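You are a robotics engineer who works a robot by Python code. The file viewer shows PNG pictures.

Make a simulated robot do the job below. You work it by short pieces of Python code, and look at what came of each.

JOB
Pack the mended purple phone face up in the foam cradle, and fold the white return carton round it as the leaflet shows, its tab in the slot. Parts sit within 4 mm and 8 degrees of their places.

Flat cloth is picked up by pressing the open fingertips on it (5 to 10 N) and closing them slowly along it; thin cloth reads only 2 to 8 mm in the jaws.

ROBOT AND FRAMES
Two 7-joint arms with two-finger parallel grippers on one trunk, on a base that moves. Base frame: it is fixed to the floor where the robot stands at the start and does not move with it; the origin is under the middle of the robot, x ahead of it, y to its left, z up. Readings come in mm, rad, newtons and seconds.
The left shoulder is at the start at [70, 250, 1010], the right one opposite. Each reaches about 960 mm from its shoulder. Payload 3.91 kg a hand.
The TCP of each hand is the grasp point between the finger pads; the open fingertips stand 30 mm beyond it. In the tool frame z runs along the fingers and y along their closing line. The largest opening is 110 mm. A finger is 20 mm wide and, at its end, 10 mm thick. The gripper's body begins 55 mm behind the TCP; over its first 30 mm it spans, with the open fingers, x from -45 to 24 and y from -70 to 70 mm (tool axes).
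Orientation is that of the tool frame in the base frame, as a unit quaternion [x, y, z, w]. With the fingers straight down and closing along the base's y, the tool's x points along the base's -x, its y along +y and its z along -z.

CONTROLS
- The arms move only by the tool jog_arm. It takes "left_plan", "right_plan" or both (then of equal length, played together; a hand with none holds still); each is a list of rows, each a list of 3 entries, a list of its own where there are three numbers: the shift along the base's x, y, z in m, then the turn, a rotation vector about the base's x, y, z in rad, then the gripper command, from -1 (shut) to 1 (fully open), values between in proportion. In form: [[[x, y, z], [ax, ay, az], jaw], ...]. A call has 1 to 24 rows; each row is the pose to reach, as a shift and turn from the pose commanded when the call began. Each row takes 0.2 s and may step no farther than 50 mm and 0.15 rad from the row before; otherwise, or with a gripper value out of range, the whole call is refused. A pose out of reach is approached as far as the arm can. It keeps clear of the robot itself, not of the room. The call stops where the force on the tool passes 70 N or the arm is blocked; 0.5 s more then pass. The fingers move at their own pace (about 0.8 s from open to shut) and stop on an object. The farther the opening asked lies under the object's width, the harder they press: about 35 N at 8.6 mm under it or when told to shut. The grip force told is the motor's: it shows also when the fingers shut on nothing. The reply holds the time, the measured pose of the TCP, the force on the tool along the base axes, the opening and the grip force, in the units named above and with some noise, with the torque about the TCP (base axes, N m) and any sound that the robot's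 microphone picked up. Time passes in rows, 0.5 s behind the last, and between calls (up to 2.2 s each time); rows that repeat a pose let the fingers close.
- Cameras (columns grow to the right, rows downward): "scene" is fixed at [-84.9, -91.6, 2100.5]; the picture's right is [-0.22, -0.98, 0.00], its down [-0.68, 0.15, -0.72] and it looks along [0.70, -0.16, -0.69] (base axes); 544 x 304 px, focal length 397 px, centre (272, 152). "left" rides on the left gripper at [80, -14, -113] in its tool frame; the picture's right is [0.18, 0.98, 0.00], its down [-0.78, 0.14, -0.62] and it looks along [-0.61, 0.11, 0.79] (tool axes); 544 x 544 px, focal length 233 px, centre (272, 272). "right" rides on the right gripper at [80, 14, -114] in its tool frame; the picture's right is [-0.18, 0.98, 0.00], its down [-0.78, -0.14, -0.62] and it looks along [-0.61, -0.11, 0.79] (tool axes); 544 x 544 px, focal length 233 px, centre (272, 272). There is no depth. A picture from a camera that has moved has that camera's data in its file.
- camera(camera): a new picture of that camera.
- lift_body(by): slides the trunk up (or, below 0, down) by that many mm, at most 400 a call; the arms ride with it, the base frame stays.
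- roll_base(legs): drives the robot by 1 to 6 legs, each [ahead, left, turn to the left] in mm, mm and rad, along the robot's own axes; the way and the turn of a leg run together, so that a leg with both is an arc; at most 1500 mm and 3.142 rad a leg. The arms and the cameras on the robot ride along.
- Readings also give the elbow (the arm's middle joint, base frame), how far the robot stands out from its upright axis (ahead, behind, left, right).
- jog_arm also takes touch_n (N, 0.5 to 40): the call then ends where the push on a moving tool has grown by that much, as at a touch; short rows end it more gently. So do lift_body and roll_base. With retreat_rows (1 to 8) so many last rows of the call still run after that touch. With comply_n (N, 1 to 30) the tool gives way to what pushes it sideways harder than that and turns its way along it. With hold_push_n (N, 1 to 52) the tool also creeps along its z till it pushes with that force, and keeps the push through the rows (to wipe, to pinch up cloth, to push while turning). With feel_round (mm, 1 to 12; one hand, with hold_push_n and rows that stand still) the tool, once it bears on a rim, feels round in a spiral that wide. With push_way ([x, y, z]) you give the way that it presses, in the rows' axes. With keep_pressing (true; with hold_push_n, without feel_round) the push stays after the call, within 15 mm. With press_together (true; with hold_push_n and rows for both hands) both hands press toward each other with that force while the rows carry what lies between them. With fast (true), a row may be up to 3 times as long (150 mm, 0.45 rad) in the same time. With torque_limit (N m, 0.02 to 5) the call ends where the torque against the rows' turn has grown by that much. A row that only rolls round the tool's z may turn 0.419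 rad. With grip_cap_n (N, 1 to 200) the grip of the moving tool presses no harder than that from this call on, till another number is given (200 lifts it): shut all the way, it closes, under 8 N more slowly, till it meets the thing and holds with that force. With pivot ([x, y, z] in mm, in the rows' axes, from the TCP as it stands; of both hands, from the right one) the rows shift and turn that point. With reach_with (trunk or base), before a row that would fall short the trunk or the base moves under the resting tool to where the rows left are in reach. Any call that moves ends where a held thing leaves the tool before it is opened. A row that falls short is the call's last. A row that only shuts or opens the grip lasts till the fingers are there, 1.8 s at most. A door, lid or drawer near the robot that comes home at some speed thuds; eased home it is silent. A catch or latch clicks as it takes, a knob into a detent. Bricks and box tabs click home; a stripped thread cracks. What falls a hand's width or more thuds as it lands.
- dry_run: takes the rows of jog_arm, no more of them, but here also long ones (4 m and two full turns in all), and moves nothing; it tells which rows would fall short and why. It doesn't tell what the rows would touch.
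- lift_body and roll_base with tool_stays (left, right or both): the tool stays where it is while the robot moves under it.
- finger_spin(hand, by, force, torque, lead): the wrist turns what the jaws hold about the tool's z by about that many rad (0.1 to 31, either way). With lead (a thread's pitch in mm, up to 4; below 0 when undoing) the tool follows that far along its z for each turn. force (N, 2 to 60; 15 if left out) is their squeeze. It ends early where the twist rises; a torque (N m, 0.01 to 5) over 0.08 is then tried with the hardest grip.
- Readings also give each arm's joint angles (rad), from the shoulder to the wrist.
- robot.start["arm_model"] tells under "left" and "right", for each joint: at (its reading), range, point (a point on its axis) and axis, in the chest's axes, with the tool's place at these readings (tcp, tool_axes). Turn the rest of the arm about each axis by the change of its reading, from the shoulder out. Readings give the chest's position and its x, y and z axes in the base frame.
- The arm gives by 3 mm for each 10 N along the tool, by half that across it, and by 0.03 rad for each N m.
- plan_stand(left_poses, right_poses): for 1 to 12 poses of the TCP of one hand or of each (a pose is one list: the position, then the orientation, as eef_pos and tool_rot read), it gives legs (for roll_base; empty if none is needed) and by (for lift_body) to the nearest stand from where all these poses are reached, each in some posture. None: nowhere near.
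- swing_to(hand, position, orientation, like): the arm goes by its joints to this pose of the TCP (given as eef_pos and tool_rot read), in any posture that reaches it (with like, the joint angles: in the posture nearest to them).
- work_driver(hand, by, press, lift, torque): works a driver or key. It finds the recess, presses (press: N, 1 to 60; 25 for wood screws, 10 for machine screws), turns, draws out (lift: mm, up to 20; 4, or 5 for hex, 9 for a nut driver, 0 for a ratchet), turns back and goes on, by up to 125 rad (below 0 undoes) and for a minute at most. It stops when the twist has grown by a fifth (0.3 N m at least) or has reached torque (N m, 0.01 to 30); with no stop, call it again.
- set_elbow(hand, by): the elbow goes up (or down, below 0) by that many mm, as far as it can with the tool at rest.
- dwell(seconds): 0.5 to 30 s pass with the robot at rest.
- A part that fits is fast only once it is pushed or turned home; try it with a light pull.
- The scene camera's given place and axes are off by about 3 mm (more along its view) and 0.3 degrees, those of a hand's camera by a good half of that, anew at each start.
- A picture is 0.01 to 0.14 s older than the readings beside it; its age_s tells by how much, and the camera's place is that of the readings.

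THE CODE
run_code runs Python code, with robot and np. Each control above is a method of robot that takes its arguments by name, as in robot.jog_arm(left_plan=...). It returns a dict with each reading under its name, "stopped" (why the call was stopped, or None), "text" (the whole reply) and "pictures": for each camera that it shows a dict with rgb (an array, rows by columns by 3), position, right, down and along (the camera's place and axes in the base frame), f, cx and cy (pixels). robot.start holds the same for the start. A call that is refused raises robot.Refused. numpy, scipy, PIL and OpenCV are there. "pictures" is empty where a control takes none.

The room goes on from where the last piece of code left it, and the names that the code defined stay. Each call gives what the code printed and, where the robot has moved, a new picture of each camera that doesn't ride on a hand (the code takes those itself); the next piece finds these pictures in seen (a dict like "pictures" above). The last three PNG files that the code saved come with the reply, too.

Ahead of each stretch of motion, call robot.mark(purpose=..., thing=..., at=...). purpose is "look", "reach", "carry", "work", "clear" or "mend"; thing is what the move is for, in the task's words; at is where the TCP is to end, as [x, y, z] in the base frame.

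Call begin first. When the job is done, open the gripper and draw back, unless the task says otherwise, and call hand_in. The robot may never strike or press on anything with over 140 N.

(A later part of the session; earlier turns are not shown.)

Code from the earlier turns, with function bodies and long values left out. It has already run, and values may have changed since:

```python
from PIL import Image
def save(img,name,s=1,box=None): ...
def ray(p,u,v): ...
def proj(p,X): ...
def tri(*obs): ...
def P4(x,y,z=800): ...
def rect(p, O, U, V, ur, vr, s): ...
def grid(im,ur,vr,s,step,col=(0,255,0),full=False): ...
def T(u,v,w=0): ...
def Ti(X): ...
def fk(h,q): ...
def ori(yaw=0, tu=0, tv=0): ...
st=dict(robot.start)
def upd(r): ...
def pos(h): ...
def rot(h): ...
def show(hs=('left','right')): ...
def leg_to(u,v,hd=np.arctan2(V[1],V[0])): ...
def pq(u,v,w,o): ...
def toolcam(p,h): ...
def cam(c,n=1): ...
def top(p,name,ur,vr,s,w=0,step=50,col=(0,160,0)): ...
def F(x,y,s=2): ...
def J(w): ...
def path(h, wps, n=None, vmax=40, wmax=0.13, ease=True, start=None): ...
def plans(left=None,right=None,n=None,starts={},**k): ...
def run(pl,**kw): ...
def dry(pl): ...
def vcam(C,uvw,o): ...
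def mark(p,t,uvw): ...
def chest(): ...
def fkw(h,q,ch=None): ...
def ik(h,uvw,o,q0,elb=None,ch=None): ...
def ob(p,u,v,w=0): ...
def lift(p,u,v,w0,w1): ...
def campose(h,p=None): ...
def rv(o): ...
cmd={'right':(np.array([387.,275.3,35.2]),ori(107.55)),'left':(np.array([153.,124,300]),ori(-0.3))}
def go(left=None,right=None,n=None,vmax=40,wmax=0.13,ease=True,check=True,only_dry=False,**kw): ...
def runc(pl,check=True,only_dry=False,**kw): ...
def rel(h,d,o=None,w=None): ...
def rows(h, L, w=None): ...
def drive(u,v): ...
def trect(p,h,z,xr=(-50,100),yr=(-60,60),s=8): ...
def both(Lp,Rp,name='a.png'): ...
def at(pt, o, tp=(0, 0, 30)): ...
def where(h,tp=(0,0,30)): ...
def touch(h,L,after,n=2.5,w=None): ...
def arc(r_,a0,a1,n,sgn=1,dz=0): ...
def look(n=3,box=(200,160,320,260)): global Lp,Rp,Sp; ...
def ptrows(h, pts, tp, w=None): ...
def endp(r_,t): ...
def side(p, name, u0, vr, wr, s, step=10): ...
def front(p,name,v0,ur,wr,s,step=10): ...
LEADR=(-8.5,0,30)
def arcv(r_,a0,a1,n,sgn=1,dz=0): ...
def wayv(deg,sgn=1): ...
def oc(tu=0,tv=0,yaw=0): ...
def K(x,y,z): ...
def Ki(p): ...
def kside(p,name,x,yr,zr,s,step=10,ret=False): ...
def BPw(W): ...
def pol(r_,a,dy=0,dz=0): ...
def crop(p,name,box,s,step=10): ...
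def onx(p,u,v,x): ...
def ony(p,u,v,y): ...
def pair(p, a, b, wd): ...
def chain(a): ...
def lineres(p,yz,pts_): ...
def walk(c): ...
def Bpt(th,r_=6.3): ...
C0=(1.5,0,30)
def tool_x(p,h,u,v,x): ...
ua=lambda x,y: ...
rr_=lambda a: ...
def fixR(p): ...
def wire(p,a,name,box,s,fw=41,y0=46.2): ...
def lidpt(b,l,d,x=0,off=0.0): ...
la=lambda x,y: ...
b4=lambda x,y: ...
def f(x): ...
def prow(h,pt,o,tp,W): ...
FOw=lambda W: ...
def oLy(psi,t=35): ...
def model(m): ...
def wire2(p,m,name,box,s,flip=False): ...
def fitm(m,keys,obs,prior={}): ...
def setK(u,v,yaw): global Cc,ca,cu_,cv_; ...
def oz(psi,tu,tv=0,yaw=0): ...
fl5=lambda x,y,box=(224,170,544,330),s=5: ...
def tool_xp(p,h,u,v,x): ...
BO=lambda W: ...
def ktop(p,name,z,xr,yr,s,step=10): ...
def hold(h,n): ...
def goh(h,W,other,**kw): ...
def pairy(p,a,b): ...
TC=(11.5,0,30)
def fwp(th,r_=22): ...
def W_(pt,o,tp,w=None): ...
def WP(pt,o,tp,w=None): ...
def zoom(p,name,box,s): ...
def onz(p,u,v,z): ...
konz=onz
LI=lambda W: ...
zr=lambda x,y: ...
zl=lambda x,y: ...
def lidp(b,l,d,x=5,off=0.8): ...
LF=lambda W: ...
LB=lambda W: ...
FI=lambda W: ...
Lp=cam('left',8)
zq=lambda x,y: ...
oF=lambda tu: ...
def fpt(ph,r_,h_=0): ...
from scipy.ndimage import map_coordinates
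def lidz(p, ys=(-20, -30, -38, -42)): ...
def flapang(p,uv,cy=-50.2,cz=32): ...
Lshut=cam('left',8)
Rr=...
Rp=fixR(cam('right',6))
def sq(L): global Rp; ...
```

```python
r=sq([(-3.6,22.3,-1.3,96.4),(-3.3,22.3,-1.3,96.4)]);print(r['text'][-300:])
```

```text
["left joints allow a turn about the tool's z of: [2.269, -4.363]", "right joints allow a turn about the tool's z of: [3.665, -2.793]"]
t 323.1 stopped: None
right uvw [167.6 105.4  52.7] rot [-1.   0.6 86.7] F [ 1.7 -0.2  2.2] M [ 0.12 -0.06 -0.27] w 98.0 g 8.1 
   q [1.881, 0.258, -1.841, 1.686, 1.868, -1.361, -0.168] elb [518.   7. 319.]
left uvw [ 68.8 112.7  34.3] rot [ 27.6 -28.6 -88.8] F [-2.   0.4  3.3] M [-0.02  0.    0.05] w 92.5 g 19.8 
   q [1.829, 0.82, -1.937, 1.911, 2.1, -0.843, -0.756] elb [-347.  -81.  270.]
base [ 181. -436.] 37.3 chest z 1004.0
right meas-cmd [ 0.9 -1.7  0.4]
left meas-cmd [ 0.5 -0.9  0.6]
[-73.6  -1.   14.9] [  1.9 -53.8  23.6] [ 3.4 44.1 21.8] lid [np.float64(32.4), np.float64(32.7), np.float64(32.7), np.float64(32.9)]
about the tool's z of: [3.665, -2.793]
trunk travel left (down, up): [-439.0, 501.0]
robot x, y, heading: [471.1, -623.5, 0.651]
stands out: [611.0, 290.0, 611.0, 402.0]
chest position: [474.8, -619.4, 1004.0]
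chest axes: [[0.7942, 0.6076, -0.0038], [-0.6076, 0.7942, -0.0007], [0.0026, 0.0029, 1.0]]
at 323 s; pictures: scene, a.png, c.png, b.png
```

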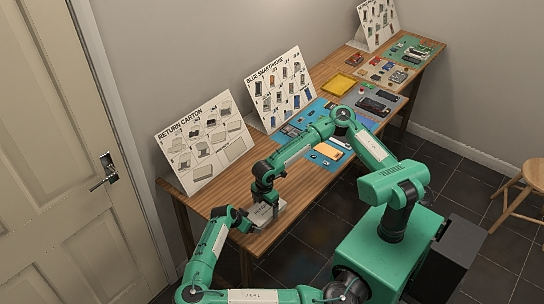

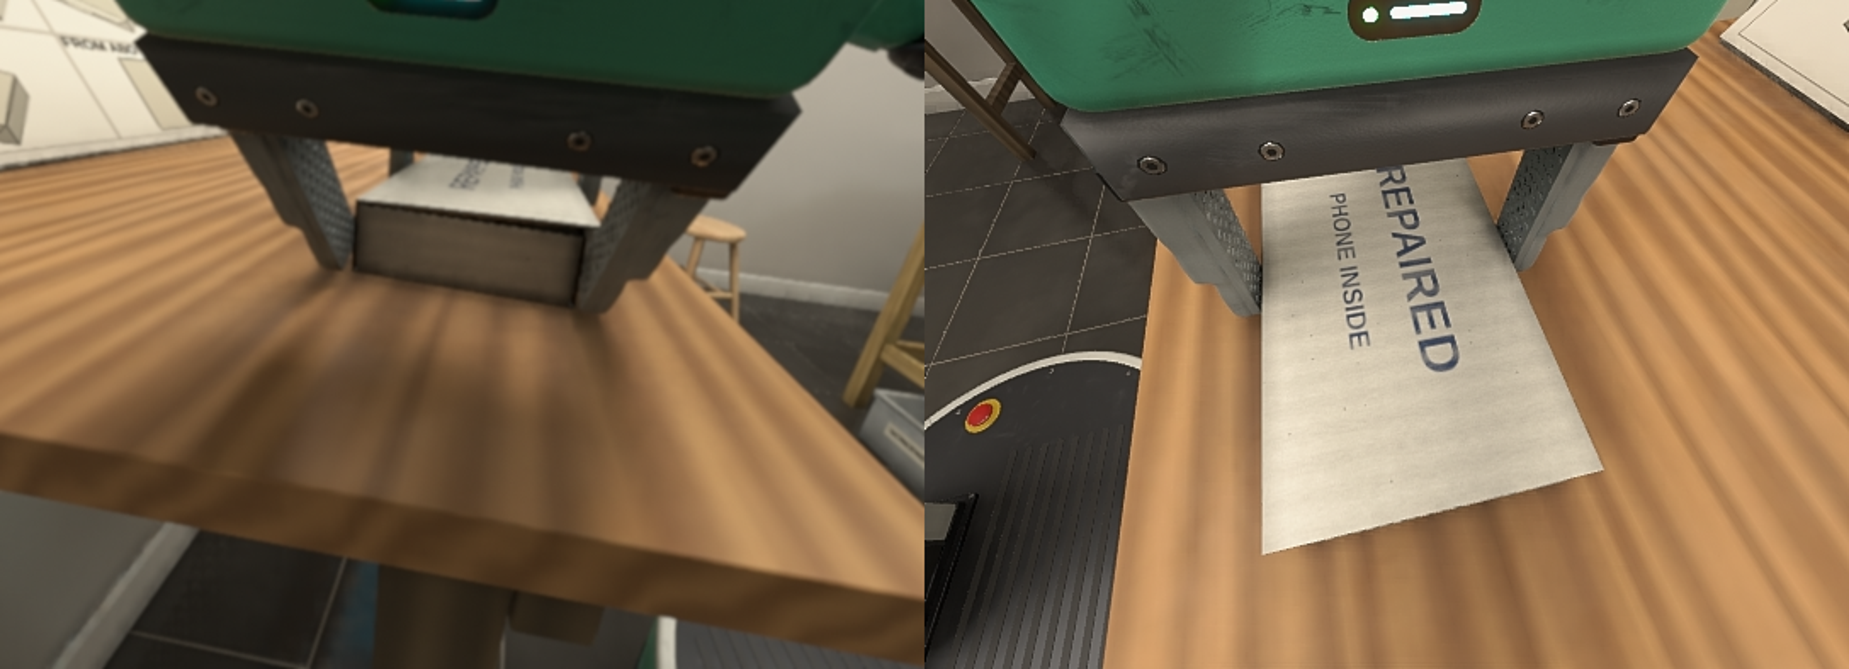

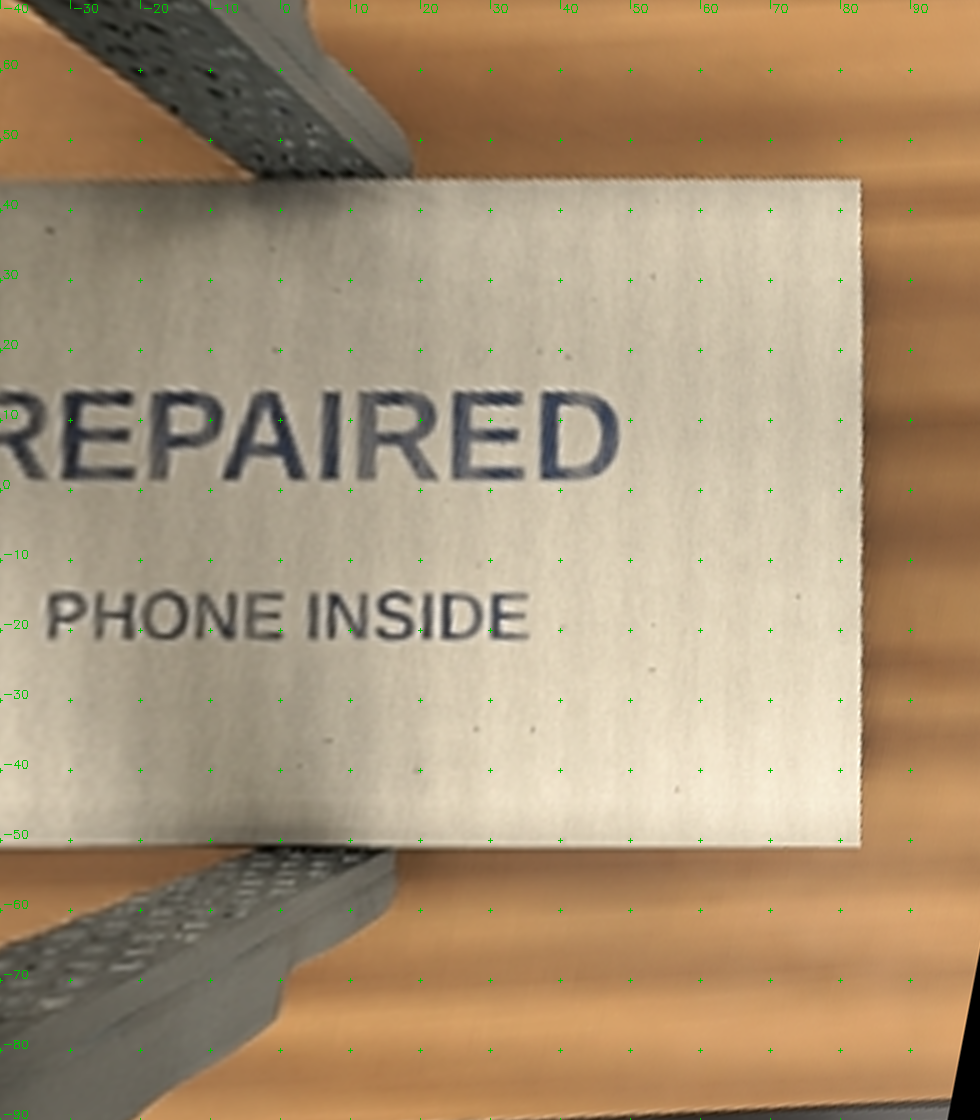

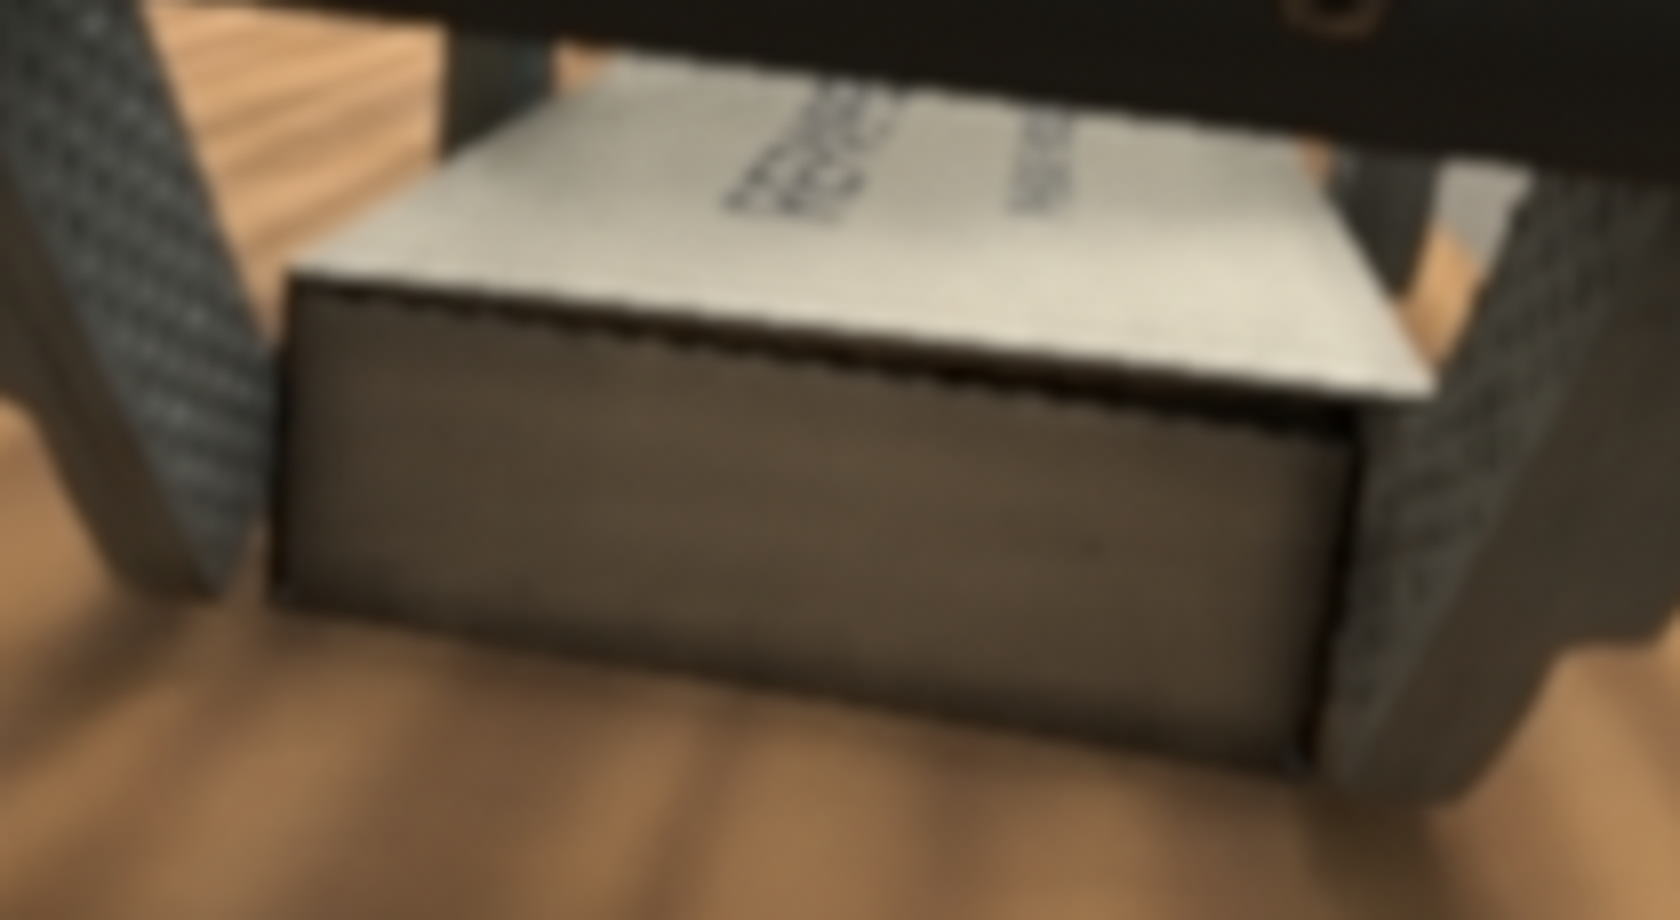

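```python
r=sq([(-2.4,22,-0.8,93),(-1.9,21.3,0,93),(-1.8,20.8,0.6,89.5),(-1.8,20.6,0.8,89.5)]);print([l for l in r['text'].split('\n') if 'sound' in l.lower() or 'click' in l.lower() or 'heard' in l.lower()],list(r.keys()))
```

```text
["left joints allow a turn about the tool's z of: [2.269, -4.363]", "right joints allow a turn about the tool's z of: [3.665, -2.793]"]
t 324.3 stopped: None
right uvw [167.3 107.   52.1] rot [ 0.4 -0.9 86.7] F [ 4.3 -4.   1.8] M [ 0.1  -0.17 -0.01] w 95.4 g 18.8 
   q [1.899, 0.253, -1.861, 1.7, 1.85, -1.34, -0.152] elb [516.   7. 323.]
left uvw [ 68.7 112.9  34.3] rot [ 27.6 -28.6 -88.8] F [-3.4  1.   1.9] M [ 0.03 -0.01  0.05] w 92.5 g 19.3 
   q [1.829, 0.819, -1.936, 1.909, 2.101, -0.846, -0.756] elb [-347.  -78.  268.]
base [ 181. -436.] 37.3 chest z 1002.8
right meas-cmd [ 0.6 -0.5  1.5]
left meas-cmd [ 0.4 -0.7  0.6]
[-73.7  -0.8  14.9] [  1.6 -50.   21.4] [ 3.1 45.4 22.8] lid [np.float64(30.6), np.float64(30.5), np.float64(30.5), np.float64(30.4)]
[] ['stopped', 'text', 'time_s', 'left_eef_pos', 'left_tool_rot', 'left_wrist_force', 'left_torque', 'left_grip_width', 'left_gripper_force', 'left_joint angles', 'left_elbow', 'right_eef_pos', 'right_tool_rot', 'right_wrist_force', 'right_torque', 'right_grip_width', 'right_gripper_force', 'right_joint angles', 'right_elbow', "left joints allow a turn about the tool's z of", "right joints allow a turn about the tool's z of", 'trunk travel left (down, up)', 'robot x, y, heading', 'stands out', 'chest position', 'chest axes', 'pictures']
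at 324 s; pictures: scene, a.png, c.png, b.png
```

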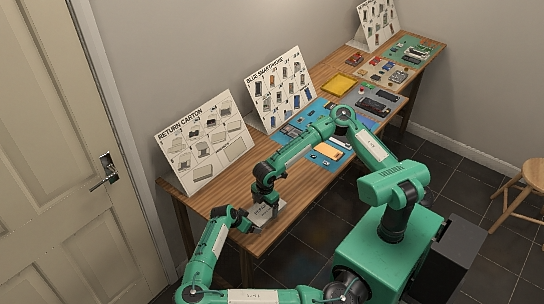

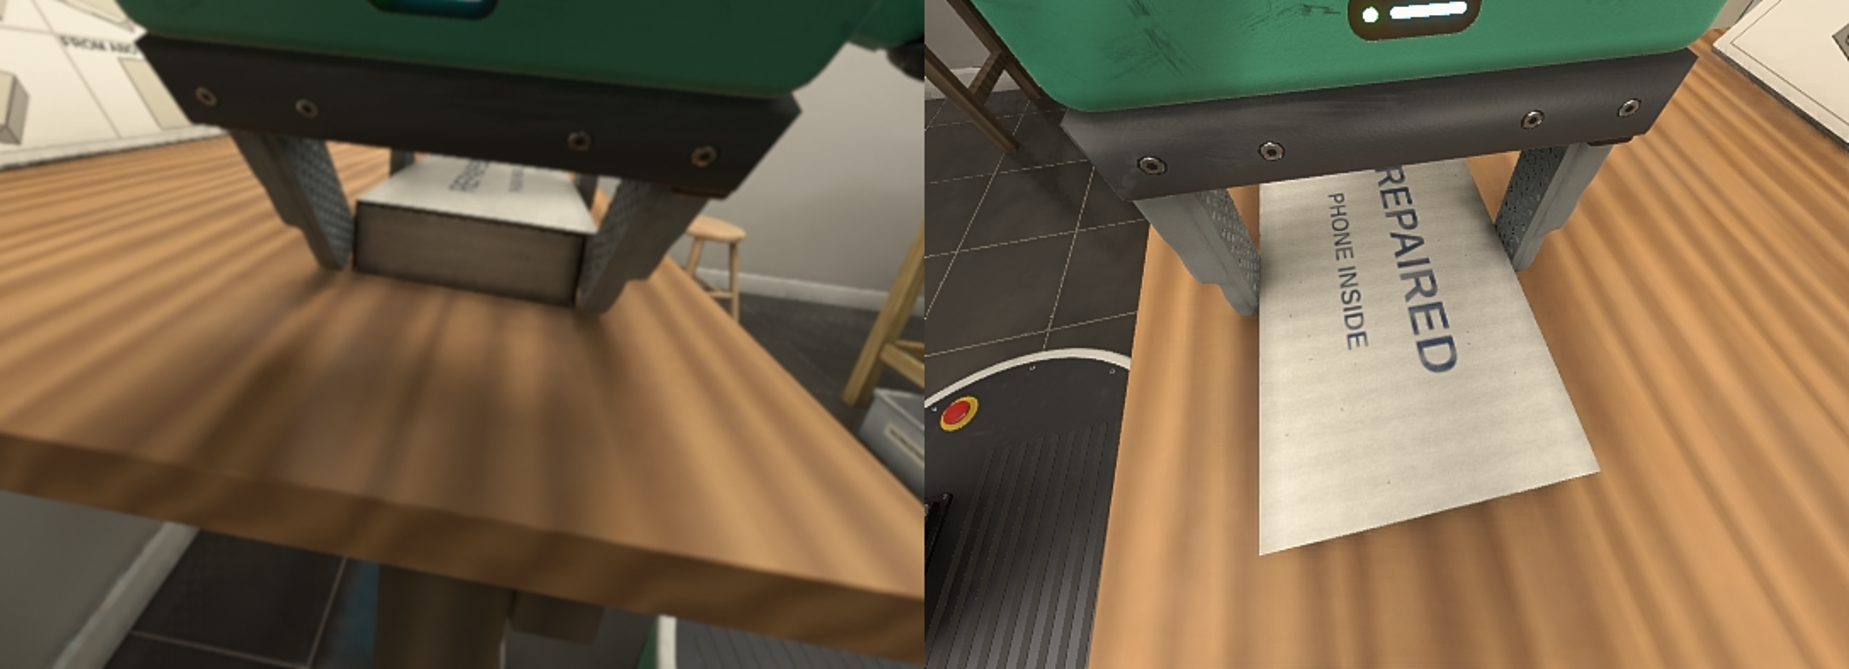

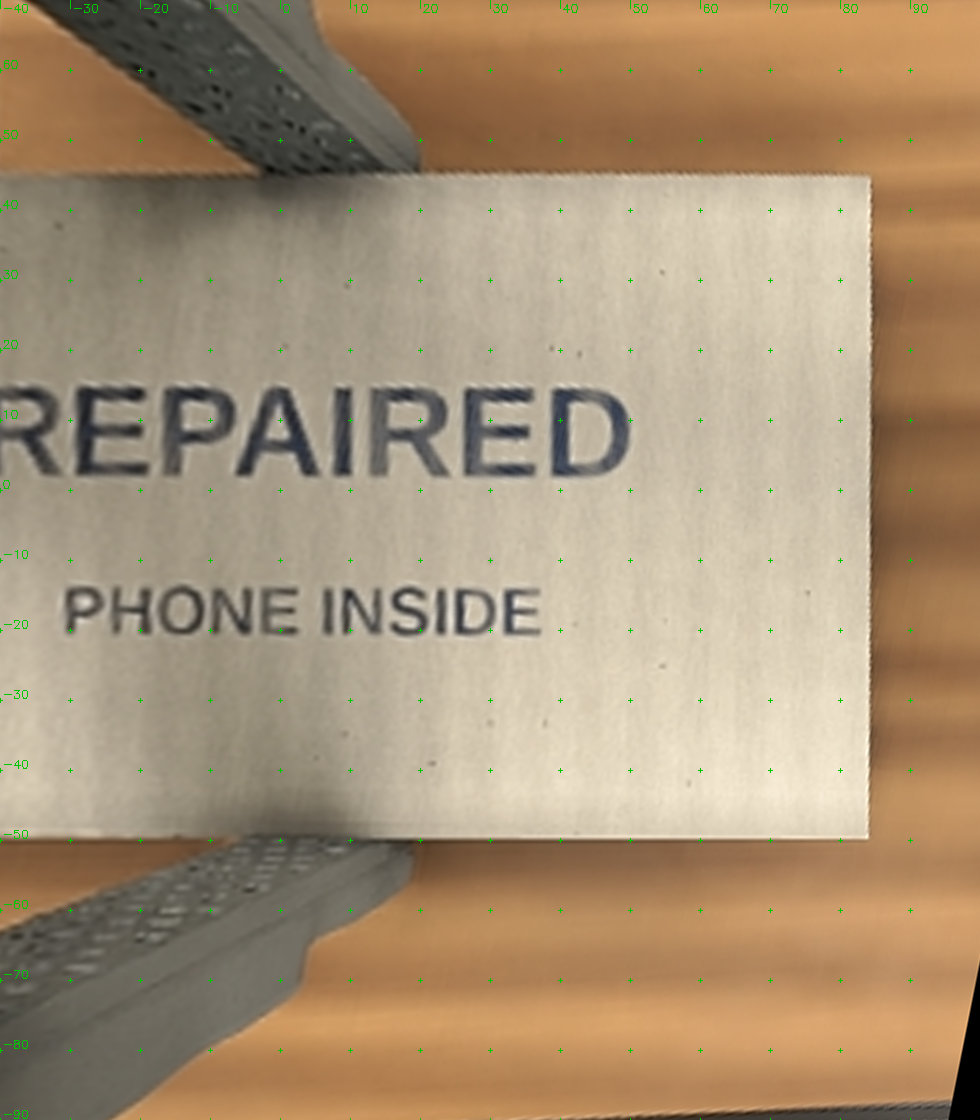

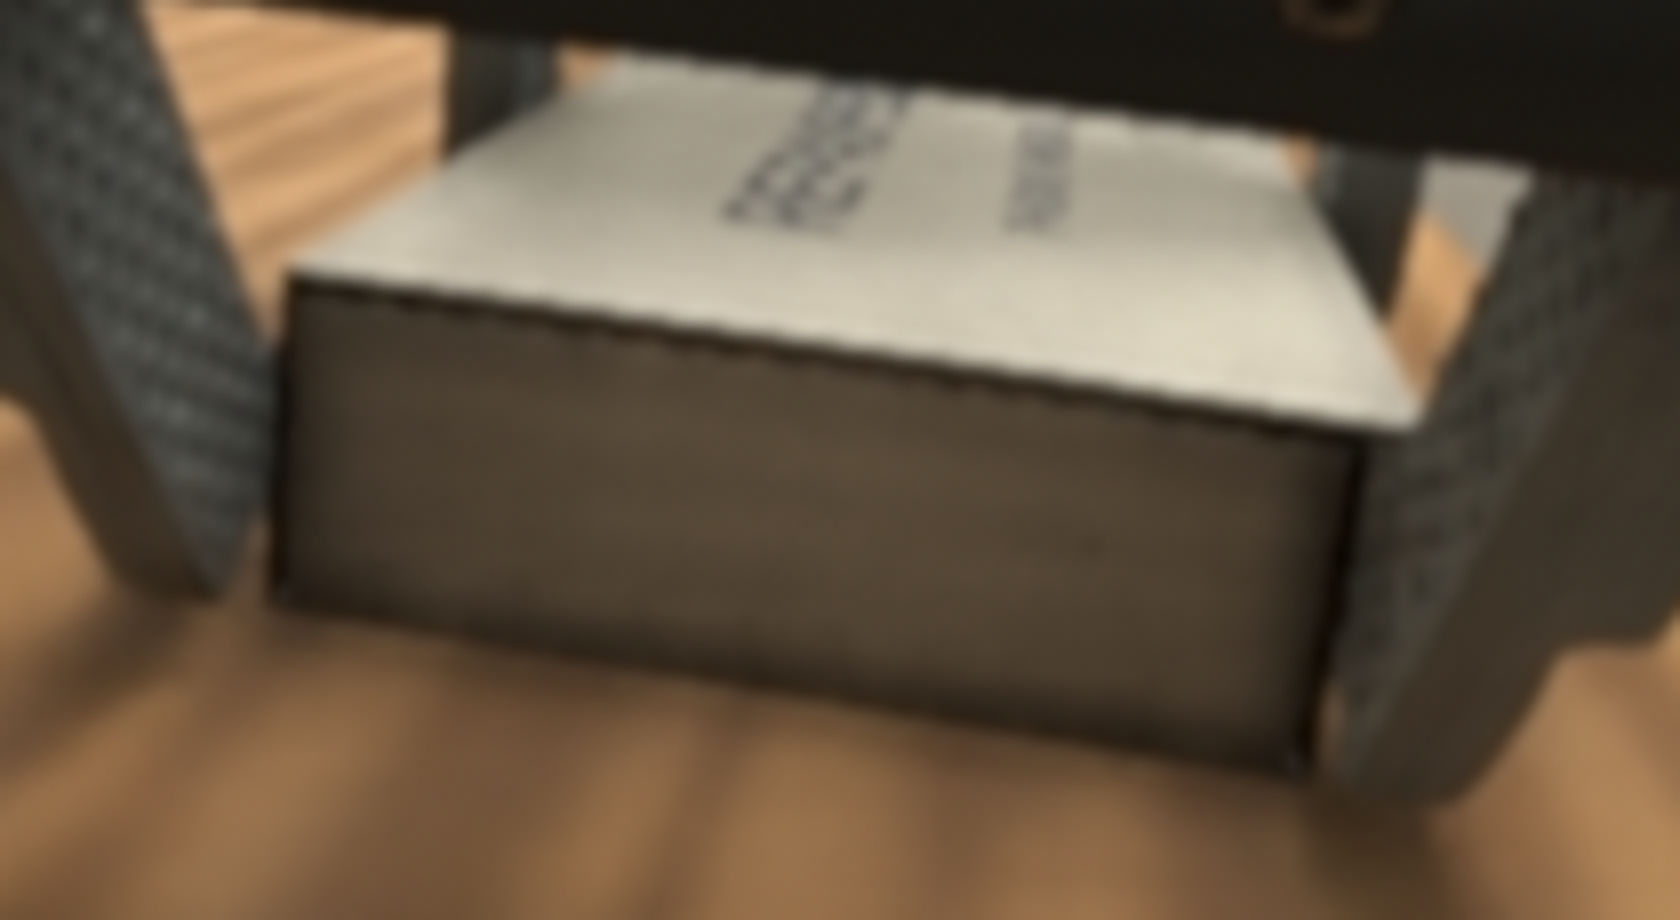

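```python
mark('clear','front and back walls of the white return carton',at(K(-95,-45,26),oLy(55,42),TC))
r=runc({'left':rows('left',[((0,0,0.3),None,97),((0,0,0.3),None,104),((0,0,0.3),None,110)]),'right':hold('right',3)})
print(r['text'][:200])
La=cam('left',5);zoom(La,'b.png',(160,195,370,310),8)
if st['left_grip_width']>105:
    Lw=[WP(K(x,y,z),oLy(ps,t),LF(110),110) for x,y,z,ps,t in[(-88,-57,19,88,36),(-86,-70,24,74,39),(-68,-90,30,52,44)]]
    r=goh('left',Lw,'right',vmax=30)
look(6)
```

```text
["left joints allow a turn about the tool's z of: [2.269, -4.363]", "right joints allow a turn about the tool's z of: [3.665, -2.793]", 'heard: click, click']
t 325.7 stopped: None
left uvw [ 69.7 112.2  34.5] rot [ 27.4 -28.6 -89.4] F [-0.3  0.7  0. ] M [ 0.02 -0.01  0.03] w 110.3 g 0.0 
   q [1.829, 0.815, -1.934, 1.909, 2.1, -0.85, -0.759] elb [-345.  -81.  272.]
right uvw [167.4 107.4  51.9] rot [ 0.4 -0.9 86.6] F [-0.4 -0.4  1.5] M [ 0.05 -0.14 -0.07] w 95.4 g 18.5 
   q [1.901, 0.251, -1.862, 1.7, 1.85, -1.339, -0.15] elb [517.   6. 322.]
base [ 181. -436.] 37.3 chest z 1002.8
left meas-cmd [ 1.4 -1.5  0.5]
right meas-cmd [ 0.7 -0.1  1.3]
time_s: 325.7
left_eef_pos: [836.2, -199.4, 834.5]
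left_tool_rot: [0.438, 0.845, -0.14, 0.271]
left_wrist_force: [0.4, 0.7, 0.0]
left_mean force: [-0.05, 0.04, 0.32]
left_torque: [0.0, -0.02, 0.03]
le
["left joints allow a turn about the tool's z of: [4.014, -2.618]", "right joints allow a turn about the tool's z of: [3.665, -2.793]"]
t 327.5 stopped: None
left uvw [43.4 50.  46.5] rot [ 41.2 -21.1 -51.6] F [0.1 0.3 0.3] M [ 0.02 -0.    0.02] w 110.3 g 0.0 
   q [1.953, 1.033, -2.075, 2.358, 1.164, -0.606, 0.588] elb [-399. -154.  278.]
right uvw [167.4 107.3  51.9] rot [ 0.4 -0.8 86.9] F [0.3 0.1 2.8] M [ 0.14 -0.16 -0.06] w 95.4 g 18.6 
   q [1.897, 0.253, -1.862, 1.698, 1.848, -1.337, -0.152] elb [514.   8. 324.]
base [ 181. -436.] 37.3 chest z 1004.3
left meas-cmd [ 2.3 -1.7  0.8]
right meas-cmd [ 0.7 -0.2  1.3]
at 328 s; pictures: scene, b.png, a.png, c.png
```

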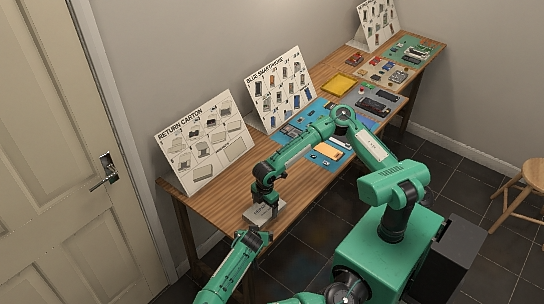

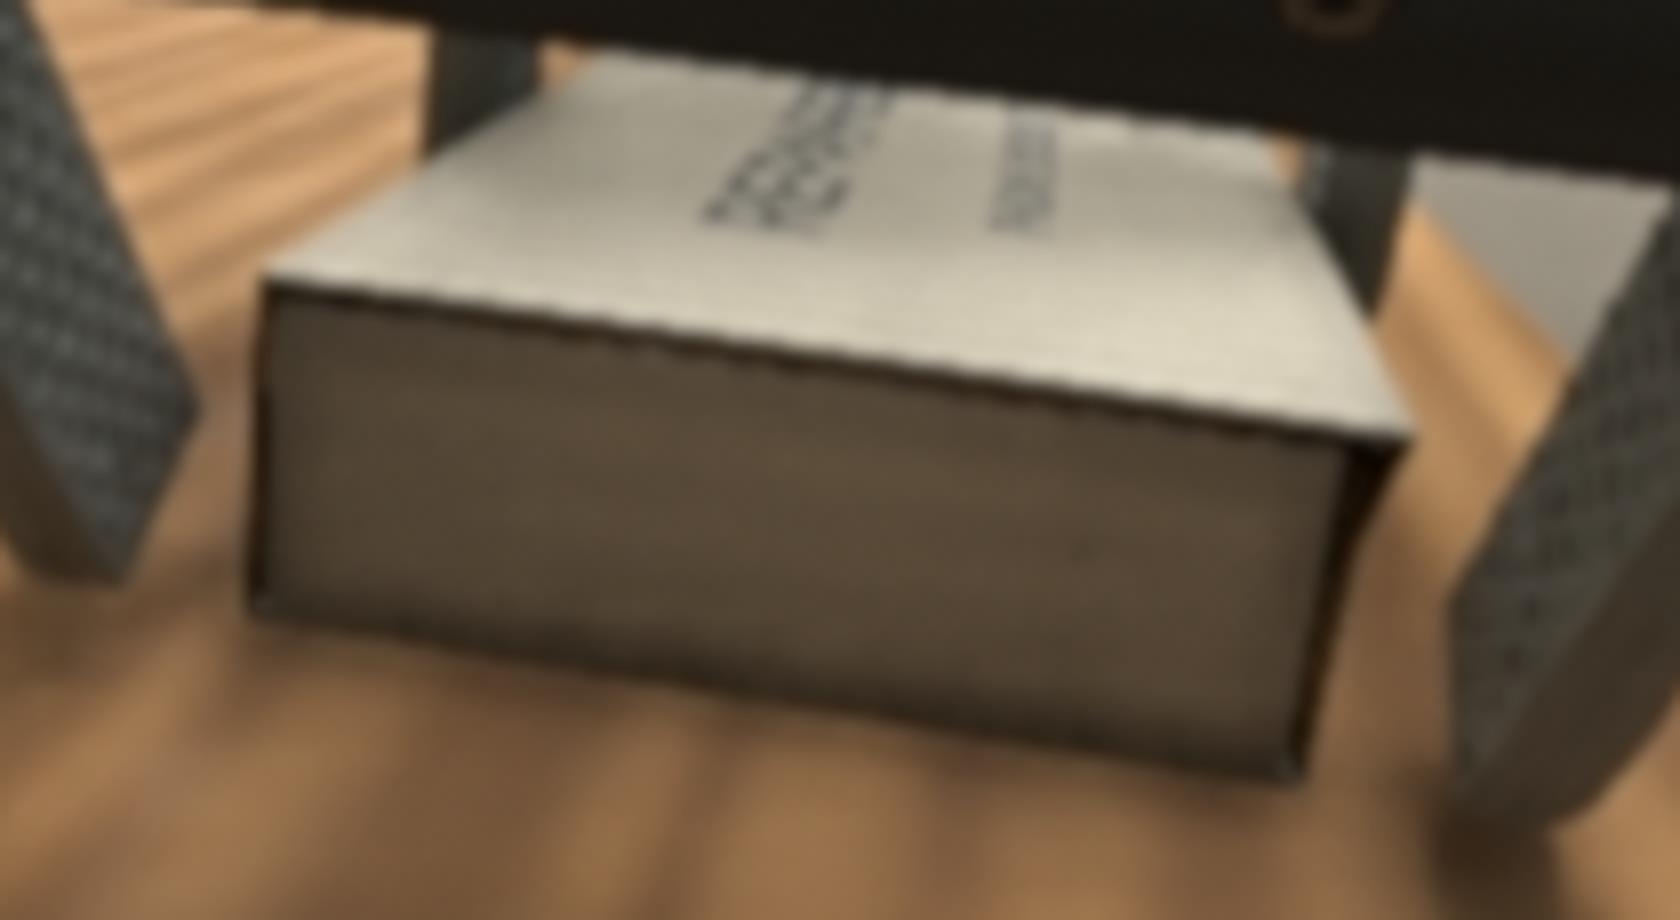

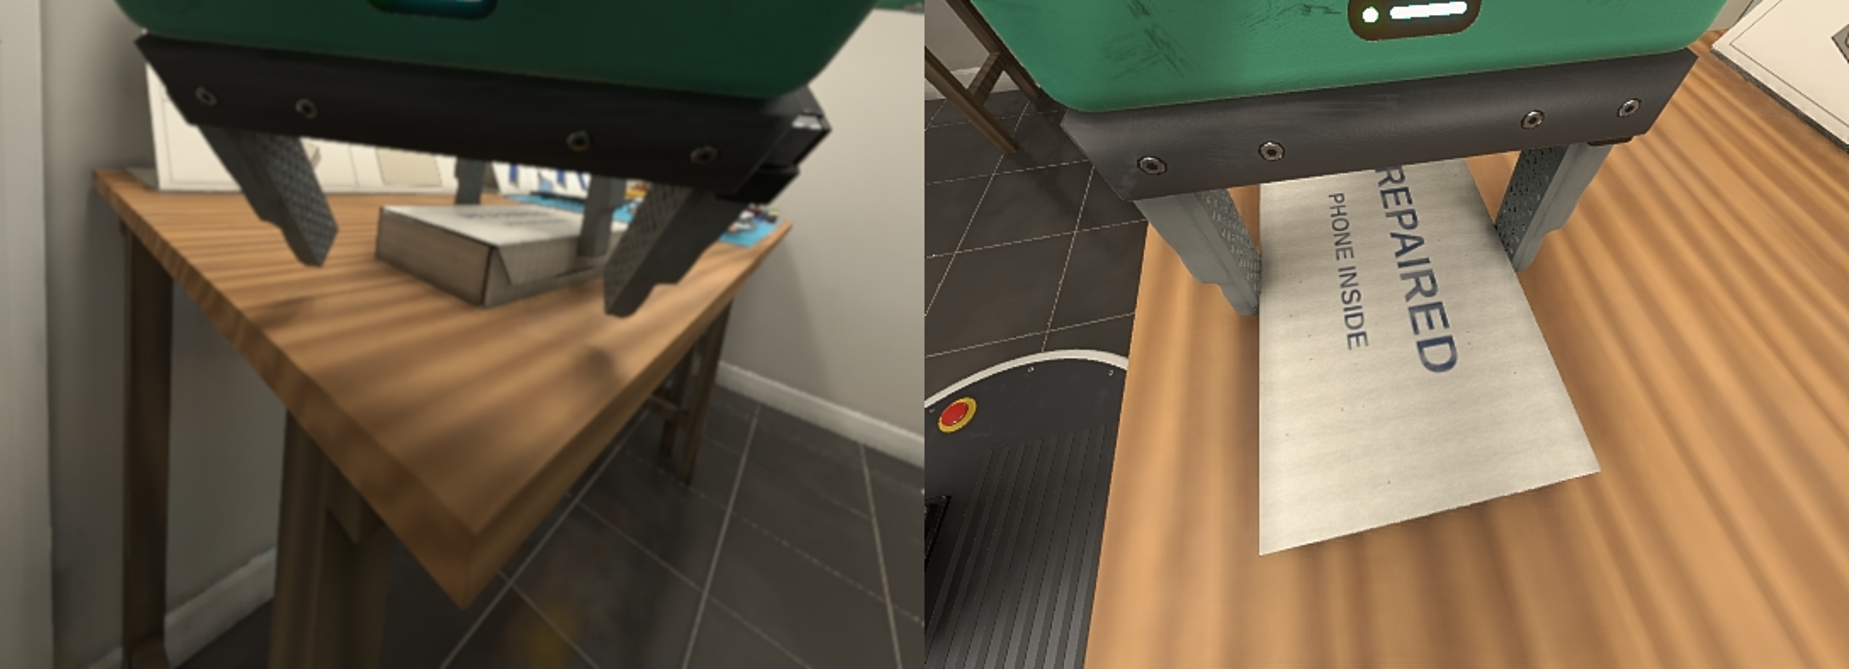

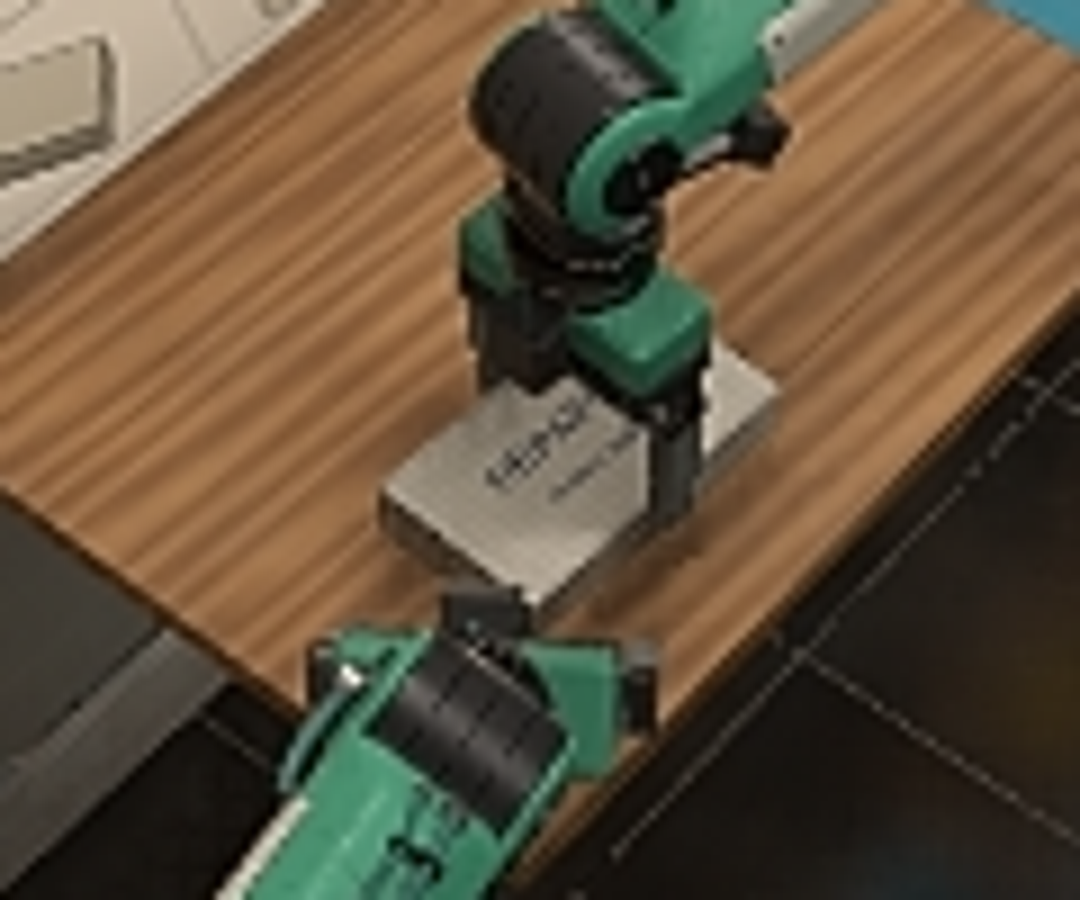

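```python
Lb=cam('left',8)
mark('clear','white return carton',cmd['right'][0]+[60,0,130])
r=runc({'right':rows('right',[((0,0,0.6),None,94.5),((0,0,0.8),None,99.5)])},grip_cap_n=200)
look(8)
box=(170,200,340,290)
ims=[np.array(Image.fromarray(p['rgb'][box[1]:box[3],box[0]:box[2]]).resize((170*8,90*8),Image.BICUBIC))[::-1,::-1] for p in(Lb,Lp)]
save(np.vstack(ims),'b.png')
```

```text
["right joints allow a turn about the tool's z of: [3.665, -2.793]"]
t 328.4 stopped: None
right uvw [167.6 106.8  52. ] rot [ 0.2 -1.  86.9] F [-0.3  0.2  0. ] M [ 0.01  0.04 -0.02] w 99.8 g 0.1 
   q [1.897, 0.253, -1.862, 1.7, 1.848, -1.34, -0.155] elb [514.   8. 324.]
base [ 181. -436.] 37.3 chest z 1004.3
right meas-cmd [ 0.9 -0.7  0.6]
at 328 s; pictures: scene, a.png, c.png, b.png
```

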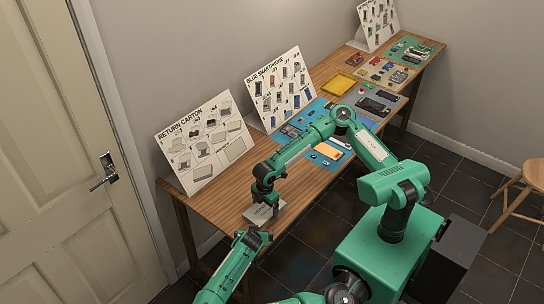

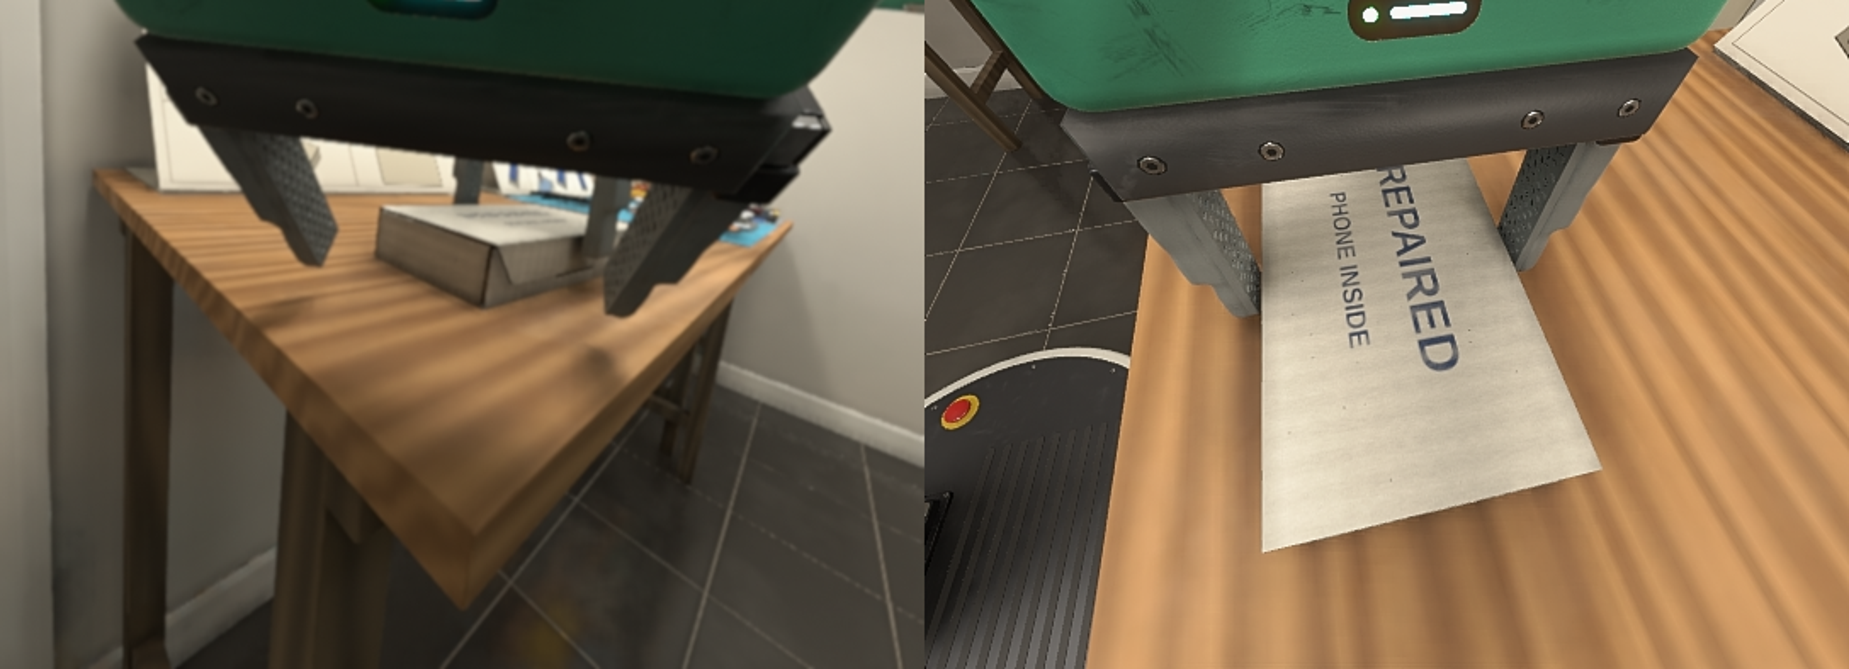

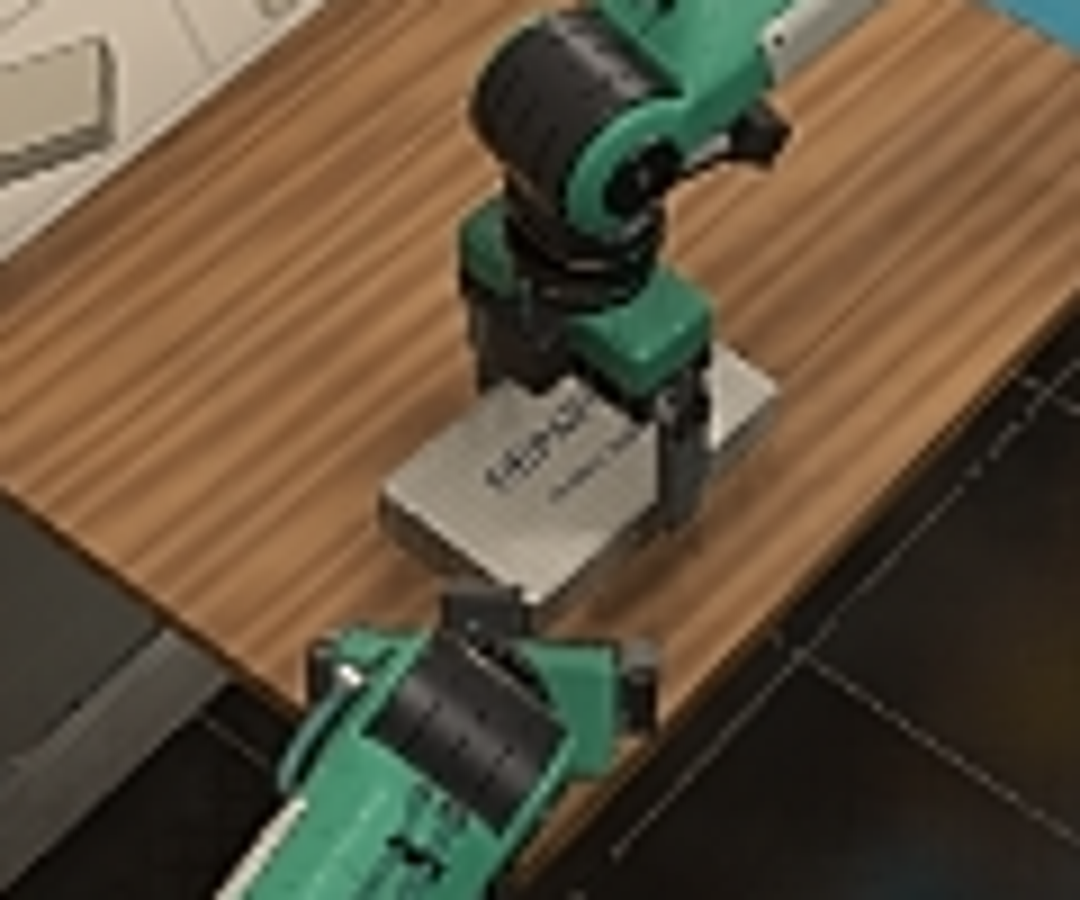

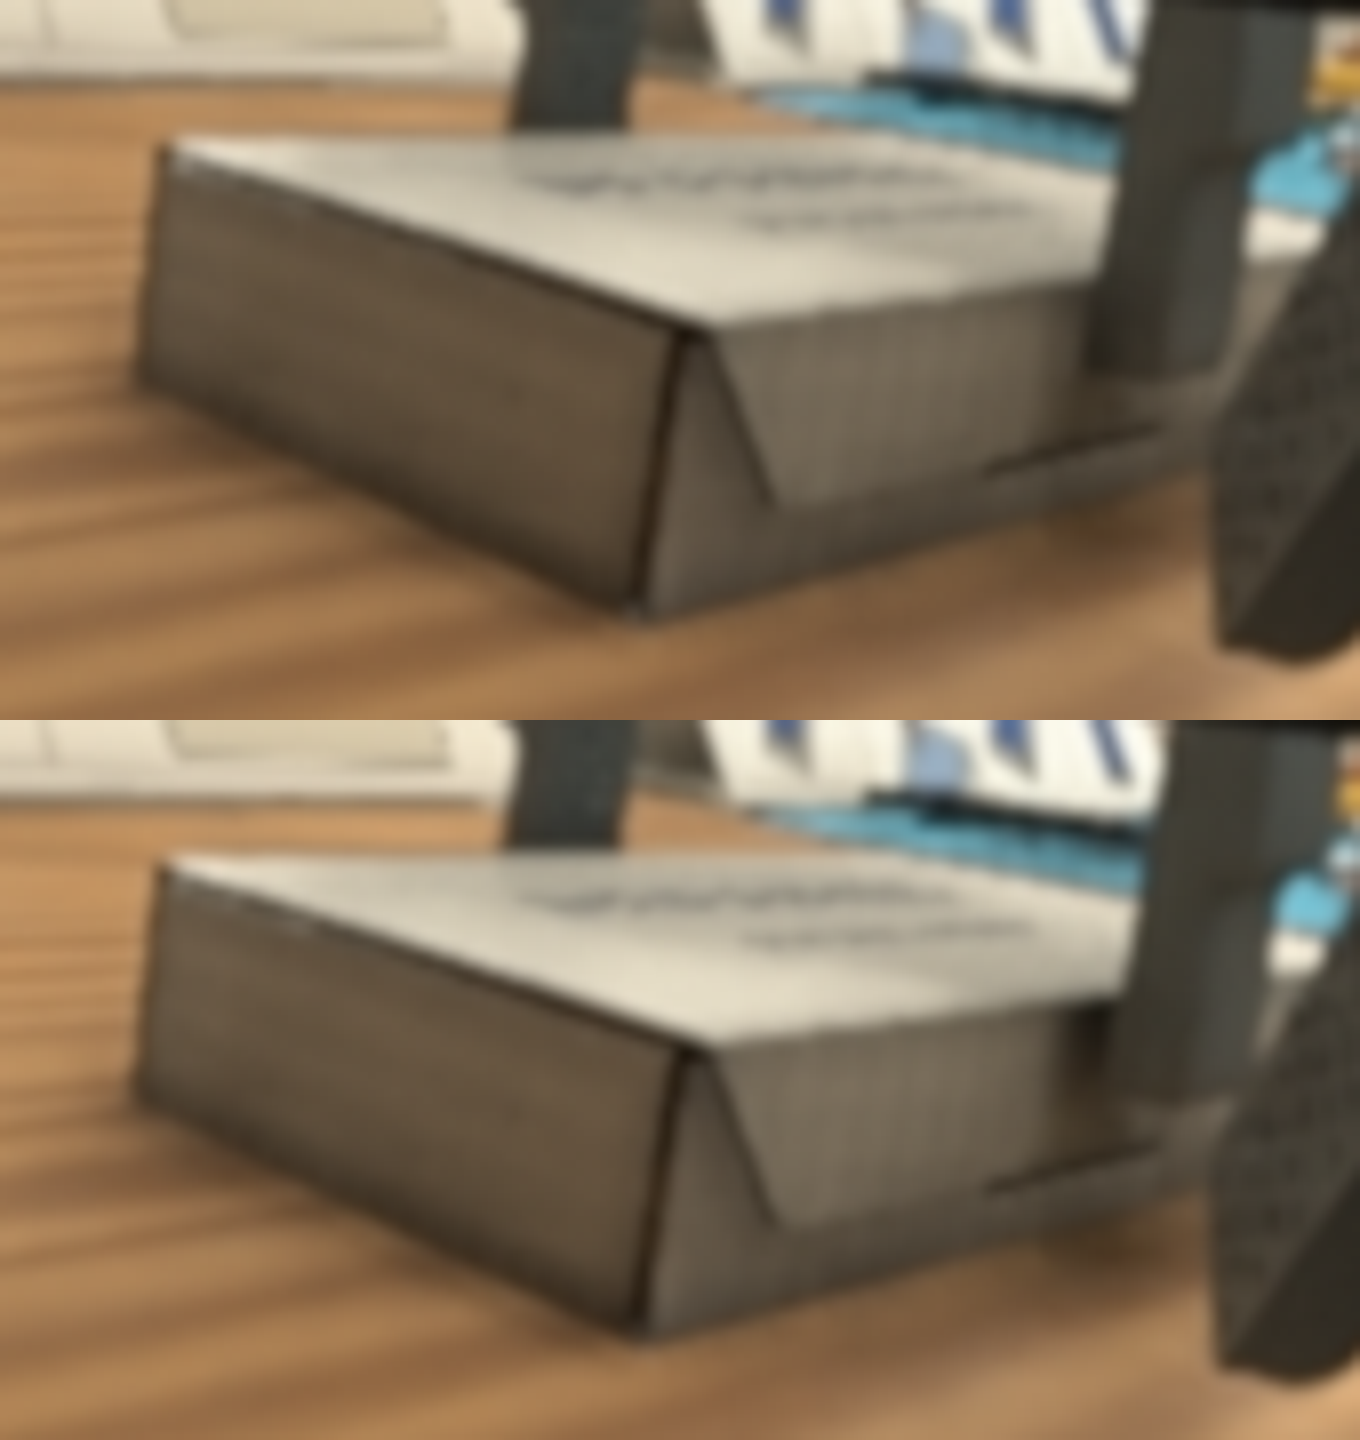

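```python
Rw=[WP(K(1.5,-1.8,48),oF(0.8),C0,110),WP(K(55,-8,82),oc(4,8,90),C0,110),WP(K(150,-25,95),oc(10,24,90),C0,110)]
Lw=[WP(K(-78,-112,62),oLy(46,42),LF(110),110),WP(K(-84,-120,105),oLy(44,36),LF(110),110)]
mark('clear','white return carton',Rw[-1][0])
r=go(left=Lw,right=Rw,vmax=30)
look(8)
```

```text
["left joints allow a turn about the tool's z of: [3.665, -2.269]", "right joints allow a turn about the tool's z of: [3.665, -2.618]"]
t 330.6 stopped: None
left uvw [ 24.1  14.7 123.5] rot [ 34.7 -15.1 -44.8] F [ 0.1 -0.3  0. ] M [0.01 0.02 0.  ] w 110.3 g 0.1 
   q [2.194, 1.059, -1.991, 2.431, 1.494, -0.888, 0.637] elb [-408. -185.  319.]
right uvw [327.1  72.7 122.7] rot [26.6 10.3 83.7] F [ 0.8 -0.3 -0.1] M [ 0.03 -0.03 -0.01] w 110.0 g 0.1 
   q [1.944, 0.915, -1.747, 2.126, 1.792, -1.103, -0.298] elb [ 739. -127.  296.]
base [ 181. -436.] 37.3 chest z 1003.1
left meas-cmd [ 2.  -1.5 -0.8]
right meas-cmd [ 1.1 -0.1  0.1]
at 331 s; pictures: scene, a.png, c.png
```

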